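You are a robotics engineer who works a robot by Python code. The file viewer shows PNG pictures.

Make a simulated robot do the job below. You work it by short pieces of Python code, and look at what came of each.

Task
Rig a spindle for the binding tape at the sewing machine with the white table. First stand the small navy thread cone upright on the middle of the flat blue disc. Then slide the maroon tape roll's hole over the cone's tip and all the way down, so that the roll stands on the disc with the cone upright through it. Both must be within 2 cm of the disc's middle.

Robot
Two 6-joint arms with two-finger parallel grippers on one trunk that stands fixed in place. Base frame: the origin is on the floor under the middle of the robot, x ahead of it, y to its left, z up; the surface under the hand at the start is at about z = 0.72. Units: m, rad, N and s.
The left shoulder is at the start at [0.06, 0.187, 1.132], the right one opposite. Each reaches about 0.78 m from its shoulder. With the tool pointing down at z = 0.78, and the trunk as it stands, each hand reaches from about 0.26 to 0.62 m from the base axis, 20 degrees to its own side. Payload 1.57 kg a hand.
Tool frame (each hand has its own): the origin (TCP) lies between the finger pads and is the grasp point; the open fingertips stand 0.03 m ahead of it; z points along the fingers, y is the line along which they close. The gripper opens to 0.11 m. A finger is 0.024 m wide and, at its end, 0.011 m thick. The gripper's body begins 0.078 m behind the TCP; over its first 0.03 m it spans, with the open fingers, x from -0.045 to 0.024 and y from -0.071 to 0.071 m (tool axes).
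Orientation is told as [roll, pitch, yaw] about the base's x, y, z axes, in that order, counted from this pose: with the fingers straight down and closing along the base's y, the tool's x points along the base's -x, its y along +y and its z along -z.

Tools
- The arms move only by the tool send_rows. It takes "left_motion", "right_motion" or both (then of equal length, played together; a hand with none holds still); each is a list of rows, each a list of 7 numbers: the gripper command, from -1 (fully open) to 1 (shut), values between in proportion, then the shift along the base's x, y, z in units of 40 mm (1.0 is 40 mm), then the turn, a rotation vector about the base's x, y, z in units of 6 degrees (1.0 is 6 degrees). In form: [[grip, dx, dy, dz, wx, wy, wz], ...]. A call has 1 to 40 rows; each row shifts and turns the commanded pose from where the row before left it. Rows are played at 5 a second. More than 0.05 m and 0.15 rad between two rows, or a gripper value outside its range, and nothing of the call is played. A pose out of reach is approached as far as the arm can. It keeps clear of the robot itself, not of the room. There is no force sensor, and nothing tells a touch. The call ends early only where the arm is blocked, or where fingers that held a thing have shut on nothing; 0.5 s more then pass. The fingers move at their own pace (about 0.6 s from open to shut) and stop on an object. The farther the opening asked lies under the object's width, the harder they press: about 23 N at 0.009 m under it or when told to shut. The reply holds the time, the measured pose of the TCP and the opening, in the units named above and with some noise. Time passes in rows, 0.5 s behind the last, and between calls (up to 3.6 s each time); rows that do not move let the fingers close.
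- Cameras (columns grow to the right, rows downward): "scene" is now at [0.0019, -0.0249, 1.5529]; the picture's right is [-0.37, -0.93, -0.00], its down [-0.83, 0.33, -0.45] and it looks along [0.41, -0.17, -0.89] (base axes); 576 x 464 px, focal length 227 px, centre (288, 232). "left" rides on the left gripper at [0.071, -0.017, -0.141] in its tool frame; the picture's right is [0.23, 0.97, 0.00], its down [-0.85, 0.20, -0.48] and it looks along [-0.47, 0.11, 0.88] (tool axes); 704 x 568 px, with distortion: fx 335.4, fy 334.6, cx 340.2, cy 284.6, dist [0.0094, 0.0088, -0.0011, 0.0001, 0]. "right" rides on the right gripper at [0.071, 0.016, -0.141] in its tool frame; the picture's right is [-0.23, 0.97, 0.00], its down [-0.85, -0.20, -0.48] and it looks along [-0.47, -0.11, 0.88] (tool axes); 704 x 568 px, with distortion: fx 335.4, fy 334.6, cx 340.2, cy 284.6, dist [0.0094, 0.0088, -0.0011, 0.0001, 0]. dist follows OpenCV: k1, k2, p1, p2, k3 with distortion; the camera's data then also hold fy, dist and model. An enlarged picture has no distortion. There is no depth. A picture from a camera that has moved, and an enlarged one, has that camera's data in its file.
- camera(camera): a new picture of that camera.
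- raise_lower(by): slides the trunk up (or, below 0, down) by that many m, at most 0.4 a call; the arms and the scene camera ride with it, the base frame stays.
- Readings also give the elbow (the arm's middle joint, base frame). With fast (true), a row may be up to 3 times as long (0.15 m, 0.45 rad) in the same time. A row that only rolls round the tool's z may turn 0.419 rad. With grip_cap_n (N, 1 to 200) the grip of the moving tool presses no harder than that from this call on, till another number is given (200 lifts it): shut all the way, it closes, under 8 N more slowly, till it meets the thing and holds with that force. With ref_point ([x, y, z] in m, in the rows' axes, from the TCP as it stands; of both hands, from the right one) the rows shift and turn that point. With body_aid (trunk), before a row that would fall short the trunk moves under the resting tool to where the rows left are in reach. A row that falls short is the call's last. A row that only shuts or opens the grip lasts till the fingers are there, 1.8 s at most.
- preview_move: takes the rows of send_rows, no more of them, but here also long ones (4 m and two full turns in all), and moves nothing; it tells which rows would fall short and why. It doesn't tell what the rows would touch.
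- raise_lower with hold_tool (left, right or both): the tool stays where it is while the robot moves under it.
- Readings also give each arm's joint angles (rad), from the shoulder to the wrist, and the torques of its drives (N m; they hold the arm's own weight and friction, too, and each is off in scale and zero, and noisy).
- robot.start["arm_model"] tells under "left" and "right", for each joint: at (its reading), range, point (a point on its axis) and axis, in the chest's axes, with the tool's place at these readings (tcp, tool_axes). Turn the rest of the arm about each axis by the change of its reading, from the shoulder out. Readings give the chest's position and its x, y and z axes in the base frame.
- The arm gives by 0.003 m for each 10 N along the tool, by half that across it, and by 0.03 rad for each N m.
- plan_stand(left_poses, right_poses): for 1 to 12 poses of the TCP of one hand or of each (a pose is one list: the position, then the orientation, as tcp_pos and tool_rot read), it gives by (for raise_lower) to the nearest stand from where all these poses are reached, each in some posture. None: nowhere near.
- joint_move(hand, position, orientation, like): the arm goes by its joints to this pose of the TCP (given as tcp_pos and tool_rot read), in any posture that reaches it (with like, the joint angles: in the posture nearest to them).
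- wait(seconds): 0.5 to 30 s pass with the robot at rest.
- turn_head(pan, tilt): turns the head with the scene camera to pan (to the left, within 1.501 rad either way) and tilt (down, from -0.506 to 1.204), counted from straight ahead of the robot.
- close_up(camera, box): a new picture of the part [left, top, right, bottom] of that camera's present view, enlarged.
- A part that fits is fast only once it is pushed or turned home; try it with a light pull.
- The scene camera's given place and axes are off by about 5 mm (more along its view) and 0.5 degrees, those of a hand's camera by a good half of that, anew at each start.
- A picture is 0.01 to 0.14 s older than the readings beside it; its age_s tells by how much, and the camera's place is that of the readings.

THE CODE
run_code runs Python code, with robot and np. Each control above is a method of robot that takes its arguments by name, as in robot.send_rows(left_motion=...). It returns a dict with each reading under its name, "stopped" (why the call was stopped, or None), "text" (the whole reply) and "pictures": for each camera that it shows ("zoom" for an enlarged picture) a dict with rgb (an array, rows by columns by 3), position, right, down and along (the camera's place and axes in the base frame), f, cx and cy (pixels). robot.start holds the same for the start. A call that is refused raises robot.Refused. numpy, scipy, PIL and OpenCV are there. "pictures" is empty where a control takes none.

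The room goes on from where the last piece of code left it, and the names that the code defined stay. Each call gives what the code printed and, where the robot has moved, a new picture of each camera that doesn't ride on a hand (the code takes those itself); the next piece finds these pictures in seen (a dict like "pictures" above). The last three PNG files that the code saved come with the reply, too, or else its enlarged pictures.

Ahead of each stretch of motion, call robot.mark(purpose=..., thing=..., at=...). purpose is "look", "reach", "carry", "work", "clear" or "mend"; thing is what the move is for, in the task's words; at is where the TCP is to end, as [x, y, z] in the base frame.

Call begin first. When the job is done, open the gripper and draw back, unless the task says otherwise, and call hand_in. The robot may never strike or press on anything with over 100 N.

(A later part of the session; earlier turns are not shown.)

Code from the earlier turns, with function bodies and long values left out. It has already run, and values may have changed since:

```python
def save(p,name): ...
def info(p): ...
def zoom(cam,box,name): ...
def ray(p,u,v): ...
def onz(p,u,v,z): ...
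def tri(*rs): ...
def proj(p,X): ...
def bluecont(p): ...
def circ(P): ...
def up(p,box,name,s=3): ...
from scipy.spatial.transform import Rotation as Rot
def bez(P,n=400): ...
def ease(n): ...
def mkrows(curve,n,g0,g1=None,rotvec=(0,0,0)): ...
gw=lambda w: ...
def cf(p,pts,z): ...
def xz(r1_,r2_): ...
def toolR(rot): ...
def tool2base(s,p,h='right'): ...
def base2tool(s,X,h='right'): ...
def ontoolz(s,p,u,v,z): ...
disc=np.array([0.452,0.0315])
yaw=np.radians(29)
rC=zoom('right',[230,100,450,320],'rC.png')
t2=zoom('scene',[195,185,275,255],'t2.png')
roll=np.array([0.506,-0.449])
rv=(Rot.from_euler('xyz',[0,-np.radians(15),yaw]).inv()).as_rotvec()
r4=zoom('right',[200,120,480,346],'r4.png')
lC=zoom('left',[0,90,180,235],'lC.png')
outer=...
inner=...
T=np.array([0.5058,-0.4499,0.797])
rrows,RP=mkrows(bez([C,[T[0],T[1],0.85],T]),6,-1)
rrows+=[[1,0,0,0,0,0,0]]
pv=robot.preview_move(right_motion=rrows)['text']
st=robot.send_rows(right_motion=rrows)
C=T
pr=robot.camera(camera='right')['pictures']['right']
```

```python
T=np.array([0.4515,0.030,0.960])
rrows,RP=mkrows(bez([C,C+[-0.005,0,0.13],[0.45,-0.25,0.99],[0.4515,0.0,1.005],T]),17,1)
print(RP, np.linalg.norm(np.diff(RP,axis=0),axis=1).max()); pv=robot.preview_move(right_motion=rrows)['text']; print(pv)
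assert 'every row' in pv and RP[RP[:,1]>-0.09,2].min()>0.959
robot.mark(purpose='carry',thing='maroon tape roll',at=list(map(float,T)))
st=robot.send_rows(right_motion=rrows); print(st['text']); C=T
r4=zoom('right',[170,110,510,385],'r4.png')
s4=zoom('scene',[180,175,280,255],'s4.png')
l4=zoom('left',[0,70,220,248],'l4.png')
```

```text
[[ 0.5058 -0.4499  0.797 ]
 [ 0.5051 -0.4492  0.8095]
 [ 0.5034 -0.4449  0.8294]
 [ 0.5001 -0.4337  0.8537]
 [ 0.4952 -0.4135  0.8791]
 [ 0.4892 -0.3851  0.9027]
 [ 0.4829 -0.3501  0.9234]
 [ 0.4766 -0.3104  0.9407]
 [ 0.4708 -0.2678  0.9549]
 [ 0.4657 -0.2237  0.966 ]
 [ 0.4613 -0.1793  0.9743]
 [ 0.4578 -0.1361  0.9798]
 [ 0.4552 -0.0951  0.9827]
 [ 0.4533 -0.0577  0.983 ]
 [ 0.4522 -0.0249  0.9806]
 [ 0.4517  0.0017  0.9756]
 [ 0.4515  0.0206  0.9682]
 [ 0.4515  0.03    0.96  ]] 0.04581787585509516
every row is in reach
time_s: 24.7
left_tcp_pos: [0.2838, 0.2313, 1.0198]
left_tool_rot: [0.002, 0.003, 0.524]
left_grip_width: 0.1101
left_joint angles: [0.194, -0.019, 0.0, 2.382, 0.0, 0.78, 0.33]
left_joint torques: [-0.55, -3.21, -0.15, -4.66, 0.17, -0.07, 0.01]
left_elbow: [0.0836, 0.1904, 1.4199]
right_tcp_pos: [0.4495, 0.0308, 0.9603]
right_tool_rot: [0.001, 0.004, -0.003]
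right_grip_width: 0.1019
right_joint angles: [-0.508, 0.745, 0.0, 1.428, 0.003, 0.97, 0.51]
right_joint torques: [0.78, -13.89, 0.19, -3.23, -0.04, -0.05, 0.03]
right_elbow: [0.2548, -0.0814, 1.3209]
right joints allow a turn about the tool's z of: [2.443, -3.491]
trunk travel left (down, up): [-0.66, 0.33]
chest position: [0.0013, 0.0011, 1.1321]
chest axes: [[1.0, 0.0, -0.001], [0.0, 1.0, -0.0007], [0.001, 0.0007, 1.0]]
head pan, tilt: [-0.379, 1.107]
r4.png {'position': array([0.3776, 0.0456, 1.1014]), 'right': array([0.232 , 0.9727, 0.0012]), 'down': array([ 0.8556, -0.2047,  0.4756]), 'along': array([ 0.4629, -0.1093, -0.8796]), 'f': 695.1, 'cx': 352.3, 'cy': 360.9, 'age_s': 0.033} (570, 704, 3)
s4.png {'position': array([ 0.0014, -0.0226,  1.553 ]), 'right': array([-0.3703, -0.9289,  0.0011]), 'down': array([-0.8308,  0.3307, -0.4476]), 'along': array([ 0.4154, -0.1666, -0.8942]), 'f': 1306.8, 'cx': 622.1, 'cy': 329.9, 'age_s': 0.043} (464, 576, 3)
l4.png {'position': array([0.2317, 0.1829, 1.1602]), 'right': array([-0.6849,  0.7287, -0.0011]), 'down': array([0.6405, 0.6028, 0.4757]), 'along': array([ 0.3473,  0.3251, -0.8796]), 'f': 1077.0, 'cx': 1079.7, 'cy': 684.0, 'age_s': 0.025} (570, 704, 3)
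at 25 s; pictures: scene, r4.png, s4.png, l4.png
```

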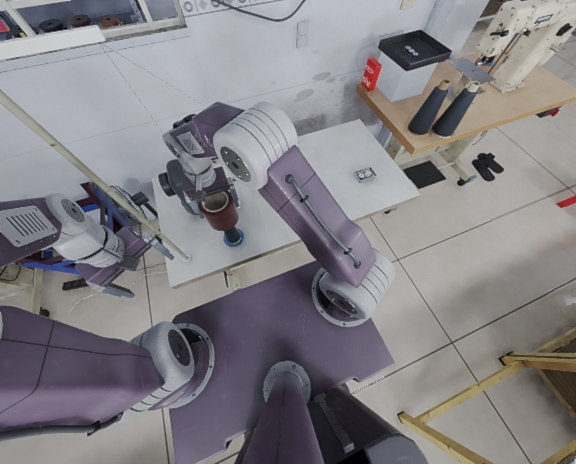

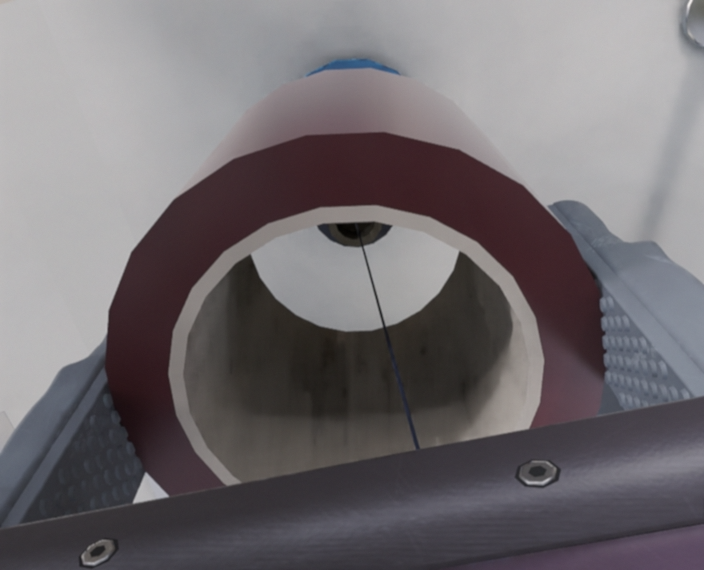

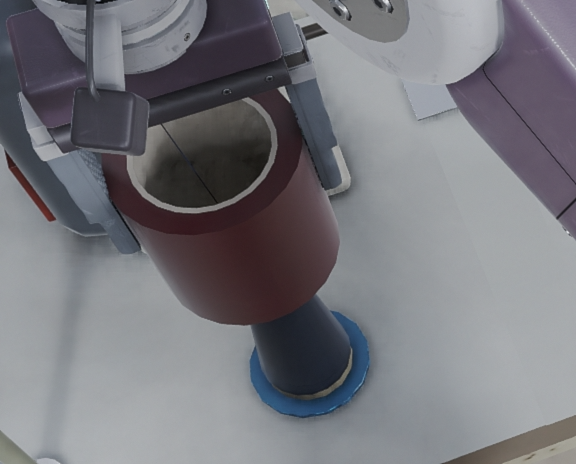

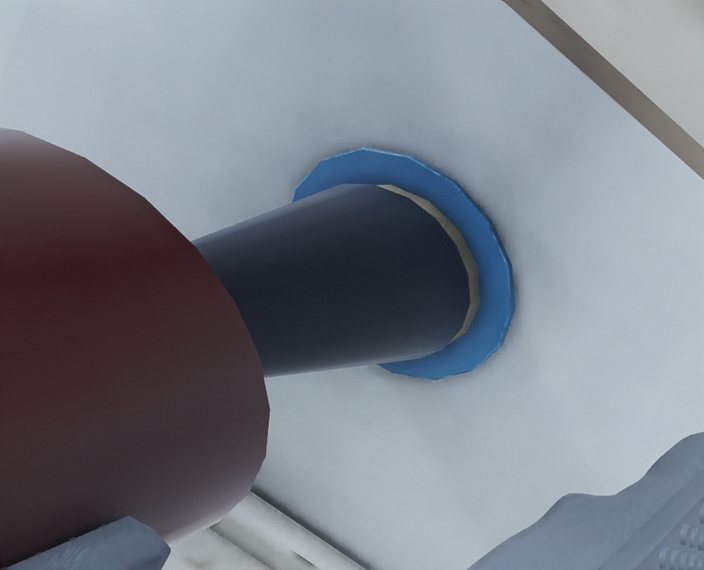

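```python
for zt in (0.713,0.715):
    zb=zt+0.1632
    print('r hole',cf(r4,[(253,258),(266,286),(288,310),(318,325),(355,331),(392,326),(422,310),(446,285),(458,258)],zb),'tip',onz(r4,355,222,zt+0.143))
    print('l roll',cf(l4,[(22,131),(84,156),(142,194),(193,242),(234,297),(260,355),(270,410),(265,458),(247,497)],zb),'cone',cf(l4,[(394,186),(429,202),(458,231),(478,268),(479,303),(467,331)],zt+0.003))
    print('s roll',cf(s4,[(186,305),(205,319),(228,324),(253,324),(279,317),(302,304),(322,286),(335,264),(340,241)],zb),'cone',cf(s4,[(295,398),(312,400),(330,393),(345,380),(352,362)],zt+0.003))
```

```text
r hole [0.4498 0.0298 0.036  0.0002] tip [0.4513 0.0293 0.856 ]
l roll [0.4532 0.0292 0.0523 0.0001] cone [0.455  0.0294 0.0304 0.0002]
s roll [0.4497 0.0365 0.0524 0.0004] cone [0.448  0.0355 0.029  0.0003]
r hole [0.4492 0.03   0.0357 0.0002] tip [0.4507 0.0295 0.858 ]
l roll [0.4516 0.0303 0.052  0.0001] cone [0.454  0.0301 0.0303 0.0002]
s roll [0.4484 0.0363 0.0523 0.0004] cone [0.4469 0.0353 0.029  0.0003]
at 25 s; pictures: none, as the robot has not moved
```

```python
T=np.array([0.4522,0.0302,0.822])
rrows,RP=mkrows(bez([C,[T[0],T[1],0.93],T]),8,1)
robot.mark(purpose='carry',thing='maroon tape roll',at=[0.4522,0.0302,0.801])
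st=robot.send_rows(right_motion=rrows); print(st['text']); C=T
r4=zoom('right',[170,110,510,385],'r4.png')
s4=zoom('scene',[180,185,280,265],'s4.png')
l4=zoom('left',[0,70,220,248],'l4.png')
```

```text
time_s: 26.7
left_tcp_pos: [0.284, 0.2314, 1.0198]
left_tool_rot: [0.002, 0.003, 0.524]
left_grip_width: 0.1101
left_joint angles: [0.194, -0.019, 0.0, 2.382, 0.0, 0.78, 0.33]
left_joint torques: [-0.26, -2.68, -0.25, -5.02, 0.16, -0.04, -0.06]
left_elbow: [0.0836, 0.1904, 1.4199]
right_tcp_pos: [0.4499, 0.0298, 0.8243]
right_tool_rot: [0.001, 0.004, -0.003]
right_grip_width: 0.1019
right_joint angles: [-0.506, 1.049, 0.0, 1.428, 0.005, 0.665, 0.506]
right_joint torques: [0.69, -15.22, 0.3, -2.4, 0.0, -0.09, -0.03]
right_elbow: [0.2912, -0.059, 1.2461]
right joints allow a turn about the tool's z of: [2.443, -3.491]
trunk travel left (down, up): [-0.66, 0.33]
chest position: [0.0015, 0.0012, 1.1321]
chest axes: [[1.0, 0.0, -0.0012], [0.0, 1.0, -0.0008], [0.0012, 0.0008, 1.0]]
head pan, tilt: [-0.379, 1.107]
r4.png {'position': array([0.3797, 0.0465, 0.9648]), 'right': array([0.2298, 0.9733, 0.0011]), 'down': array([ 0.8567, -0.2028,  0.4744]), 'along': array([ 0.4618, -0.1081, -0.8803]), 'f': 695.1, 'cx': 352.3, 'cy': 360.9, 'age_s': 0.033} (570, 704, 3)
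s4.png {'position': array([ 0.0016, -0.0225,  1.553 ]), 'right': array([-0.3703, -0.9289,  0.0012]), 'down': array([-0.8309,  0.3307, -0.4475]), 'along': array([ 0.4152, -0.1667, -0.8943]), 'f': 1306.8, 'cx': 622.1, 'cy': 272.3, 'age_s': 0.043} (464, 576, 3)
l4.png {'position': array([0.2318, 0.183 , 1.1601]), 'right': array([-0.6849,  0.7287, -0.0011]), 'down': array([0.6405, 0.6028, 0.4757]), 'along': array([ 0.3473,  0.3251, -0.8796]), 'f': 1077.0, 'cx': 1079.7, 'cy': 684.0, 'age_s': 0.025} (570, 704, 3)
at 27 s; pictures: scene, r4.png, s4.png, l4.png
```

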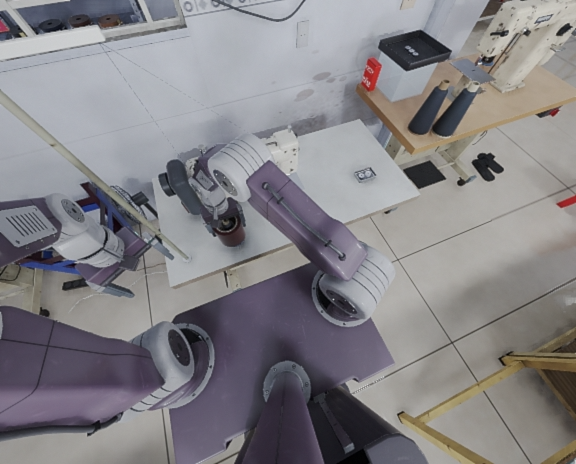

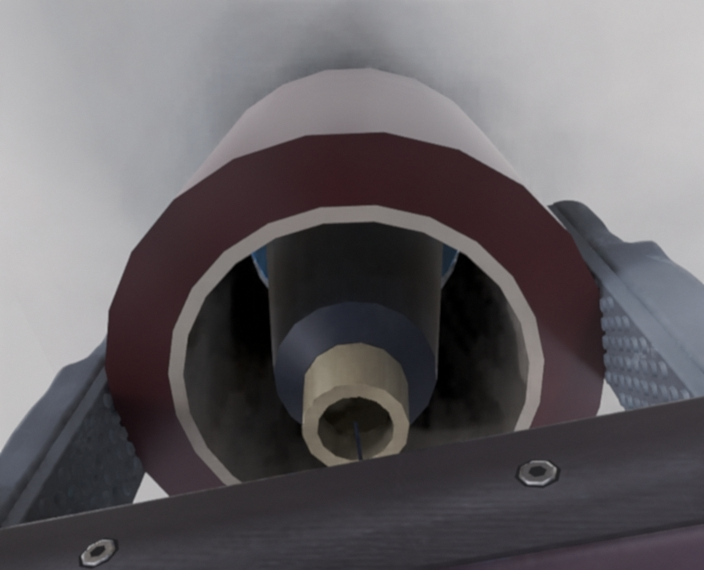

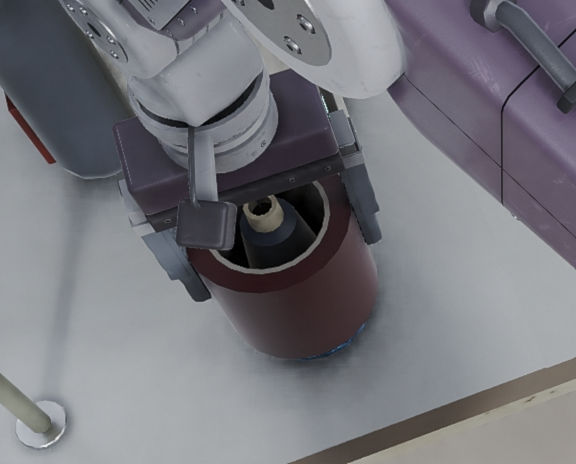

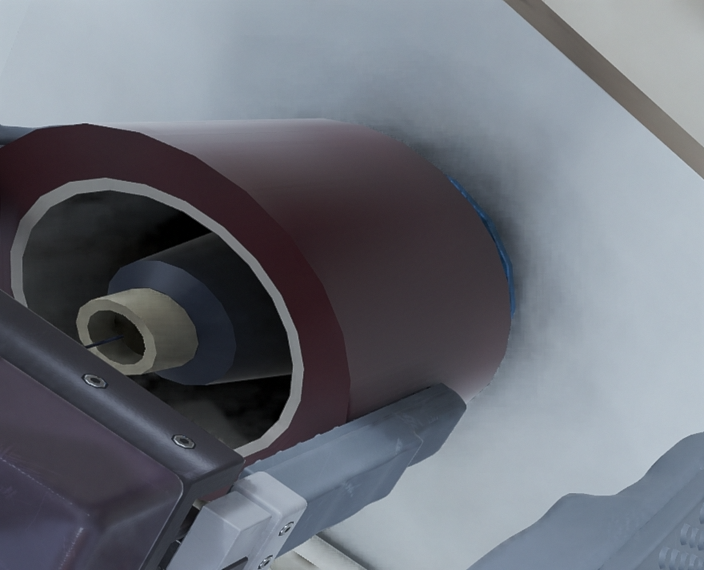

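```python
T=np.array([0.4530,0.0303,0.7988])
rrows,RP=mkrows(bez([C,T]),4,1)
robot.mark(purpose='carry',thing='maroon tape roll',at=list(map(float,T)))
st=robot.send_rows(right_motion=rrows); print(st['text']); C=T
r4=zoom('right',[170,110,510,385],'r4.png')
s4=zoom('scene',[180,185,280,265],'s4.png')
l4=zoom('left',[0,70,220,248],'l4.png')
```

```text
time_s: 27.8
left_tcp_pos: [0.2835, 0.2314, 1.02]
left_tool_rot: [0.002, 0.003, 0.524]
left_grip_width: 0.1101
left_joint angles: [0.194, -0.019, 0.0, 2.382, 0.0, 0.78, 0.33]
left_joint torques: [-0.53, -2.71, -0.08, -4.3, 0.18, -0.18, 0.02]
left_elbow: [0.0836, 0.1904, 1.4199]
right_tcp_pos: [0.4517, 0.0307, 0.8022]
right_tool_rot: [0.001, 0.002, -0.003]
right_grip_width: 0.1019
right_joint angles: [-0.504, 1.115, 0.0, 1.389, 0.003, 0.635, 0.506]
right_joint torques: [-0.16, -12.4, 0.36, -1.81, 0.05, -0.12, 0.02]
right_elbow: [0.2967, -0.0557, 1.2302]
right joints allow a turn about the tool's z of: [2.443, -3.491]
trunk travel left (down, up): [-0.66, 0.33]
chest position: [0.0009, 0.0012, 1.1322]
chest axes: [[1.0, 0.0, -0.0006], [0.0, 1.0, -0.0008], [0.0006, 0.0008, 1.0]]
head pan, tilt: [-0.379, 1.107]
r4.png {'position': array([0.3814, 0.0462, 0.9417]), 'right': array([0.2303, 0.9731, 0.0004]), 'down': array([ 0.8552, -0.2026,  0.4772]), 'along': array([ 0.4644, -0.1096, -0.8788]), 'f': 695.1, 'cx': 352.3, 'cy': 360.9, 'age_s': 0.034} (570, 704, 3)
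s4.png {'position': array([ 0.0008, -0.0226,  1.5531]), 'right': array([-0.3703, -0.9289,  0.001 ]), 'down': array([-0.8307,  0.3307, -0.4479]), 'along': array([ 0.4157, -0.1667, -0.8941]), 'f': 1306.8, 'cx': 622.1, 'cy': 272.3, 'age_s': 0.044} (464, 576, 3)
l4.png {'position': array([0.2312, 0.183 , 1.1603]), 'right': array([-0.6848,  0.7287, -0.0015]), 'down': array([0.6402, 0.6027, 0.4761]), 'along': array([ 0.3478,  0.3251, -0.8794]), 'f': 1077.0, 'cx': 1079.7, 'cy': 684.0, 'age_s': 0.026} (570, 704, 3)
at 28 s; pictures: scene, r4.png, s4.png, l4.png
```

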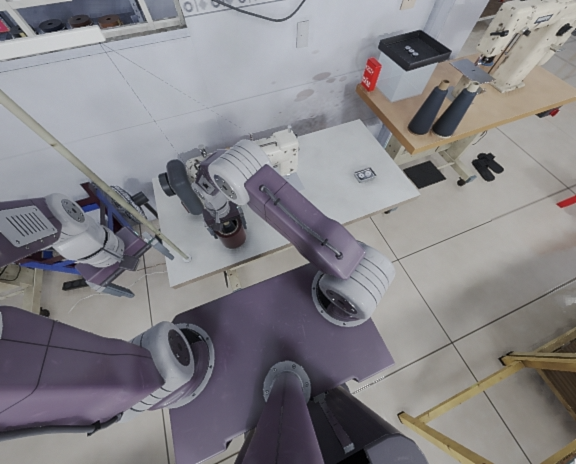

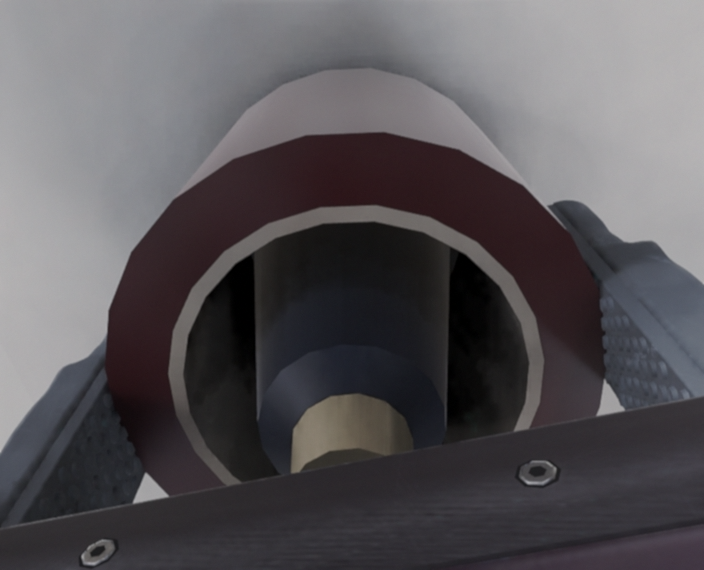

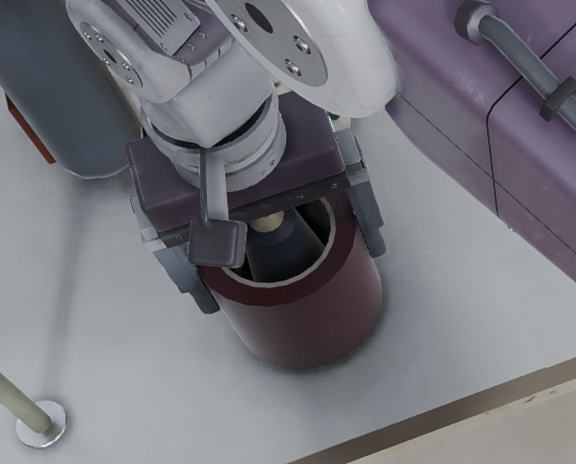

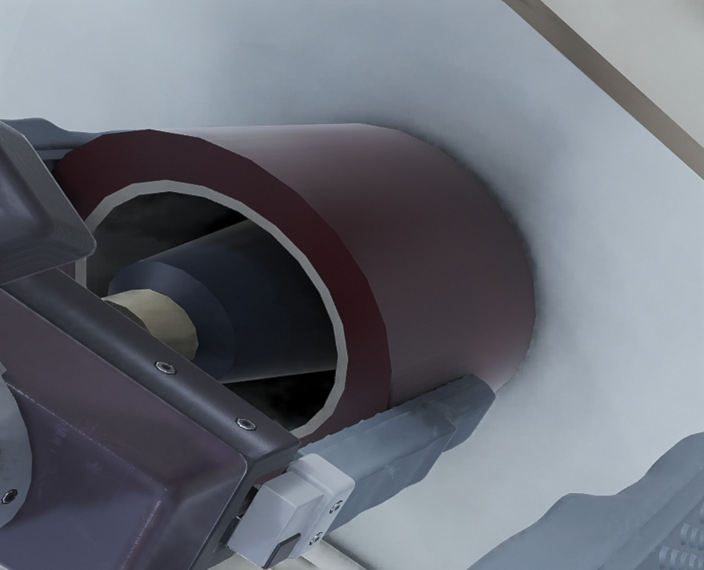

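```python
M=np.array([0.4522,0.0305,0.885]); T=np.array([0.41,-0.12,0.99])
curve=np.r_[bez([C,M]),bez([M,M+[0,0,0.09],T])[1:]]
rrows,RP=mkrows(curve,12,-1)
rrows=[[-1,0,0,0,0,0,0]]+rrows
pv=robot.preview_move(right_motion=rrows)['text']; print(pv); assert 'every row' in pv
robot.mark(purpose='clear',thing='maroon tape roll',at=list(map(float,T)))
st=robot.send_rows(right_motion=rrows); print(st['text']); C=T
pr=robot.camera(camera='right')['pictures']['right']; save(pr,'r.png')
s4=zoom('scene',[180,185,280,265],'s4.png')
l4=zoom('left',[0,70,220,248],'l4.png')
```

```text
every row is in reach
time_s: 31.7
left_tcp_pos: [0.2835, 0.2308, 1.0201]
left_tool_rot: [0.002, 0.003, 0.524]
left_grip_width: 0.1101
left_joint angles: [0.194, -0.019, 0.0, 2.382, 0.0, 0.78, 0.33]
left_joint torques: [-0.51, -2.85, -0.32, -4.81, 0.2, -0.09, 0.03]
left_elbow: [0.0836, 0.1904, 1.4199]
right_tcp_pos: [0.4083, -0.1196, 0.9912]
right_tool_rot: [0.001, 0.002, -0.003]
right_grip_width: 0.1098
right_joint angles: [-0.188, 0.421, 0.0, 1.89, 0.002, 0.831, 0.19]
right_joint torques: [0.45, -9.33, 0.19, -2.99, -0.11, -0.03, 0.03]
right_elbow: [0.2062, -0.1606, 1.3797]
right joints allow a turn about the tool's z of: [2.793, -3.142]
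trunk travel left (down, up): [-0.66, 0.33]
chest position: [0.0009, 0.0006, 1.1321]
chest axes: [[1.0, 0.0, -0.0007], [0.0, 1.0, -0.0003], [0.0007, 0.0003, 1.0]]
head pan, tilt: [-0.379, 1.107]
s4.png {'position': array([ 0.0009, -0.0234,  1.553 ]), 'right': array([-0.3704, -0.9289,  0.0005]), 'down': array([-0.8307,  0.331 , -0.4477]), 'along': array([ 0.4157, -0.1662, -0.8942]), 'f': 1306.8, 'cx': 622.1, 'cy': 272.3, 'age_s': 0.045} (464, 576, 3)
l4.png {'position': array([0.2313, 0.1824, 1.1603]), 'right': array([-0.6848,  0.7287, -0.001 ]), 'down': array([0.6403, 0.6025, 0.4763]), 'along': array([ 0.3476,  0.3255, -0.8793]), 'f': 1077.0, 'cx': 1079.7, 'cy': 684.0, 'age_s': 0.027} (570, 704, 3)
at 32 s; pictures: scene, r.png, s4.png, l4.png
```

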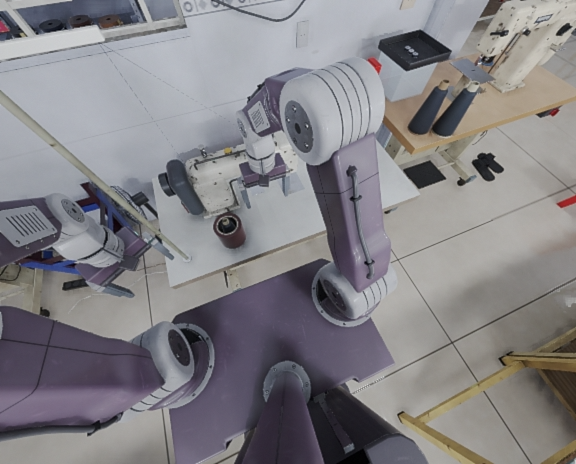

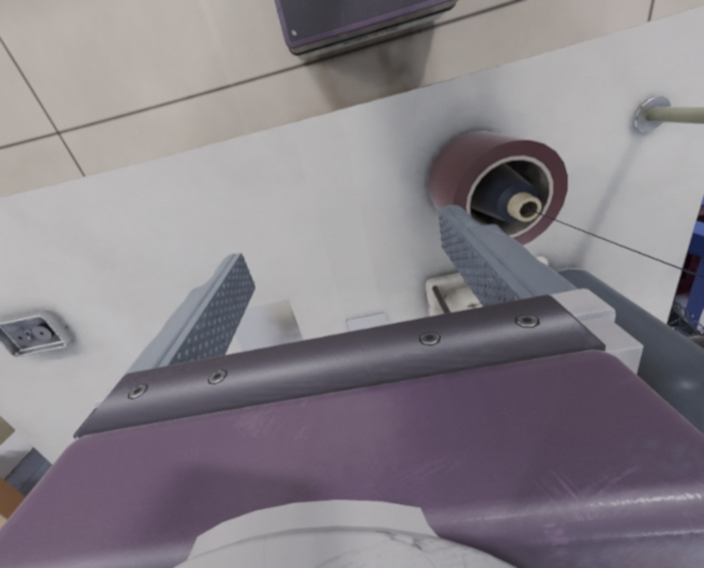

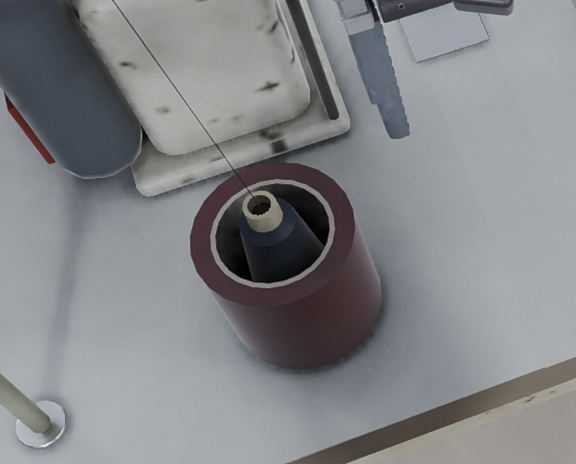

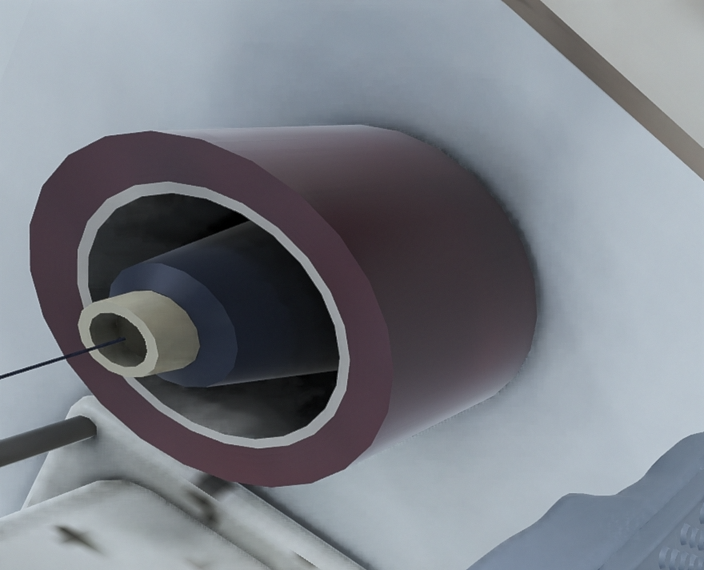

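```python
print('disc',disc)
print('cone tip',tri(ray(l4,118,340),ray(s4,259,205),ray(pr,528.5,209)))
print('roll top (left cam)',cf(l4,[(31,226),(42,185),(69,154),(107,135),(153,131),(203,141),(255,164),(304,199),(345,243),(374,292),(390,342),(391,391),(376,434),(348,466),(309,484),(263,487),(213,474),(30,272),(44,322)],0.819))
print('roll bottom (left cam)',cf(l4,[(362,125),(401,131),(442,150),(479,178),(510,214),(529,254),(537,295),(534,334),(519,367)],0.718))
```

```text
disc [0.452  0.0315]
cone tip (array([0.4506, 0.0324, 0.8572]), [0.002623020456500369, 0.004140374440070645, 0.0028797008747145922])
roll top (left cam) [0.4555 0.0306 0.0519 0.0003]
roll bottom (left cam) [0.4536 0.0314 0.0506 0.0002]
at 32 s; pictures: none, as the robot has not moved
```

Request:
hand_in()

```text
Handed in.
```

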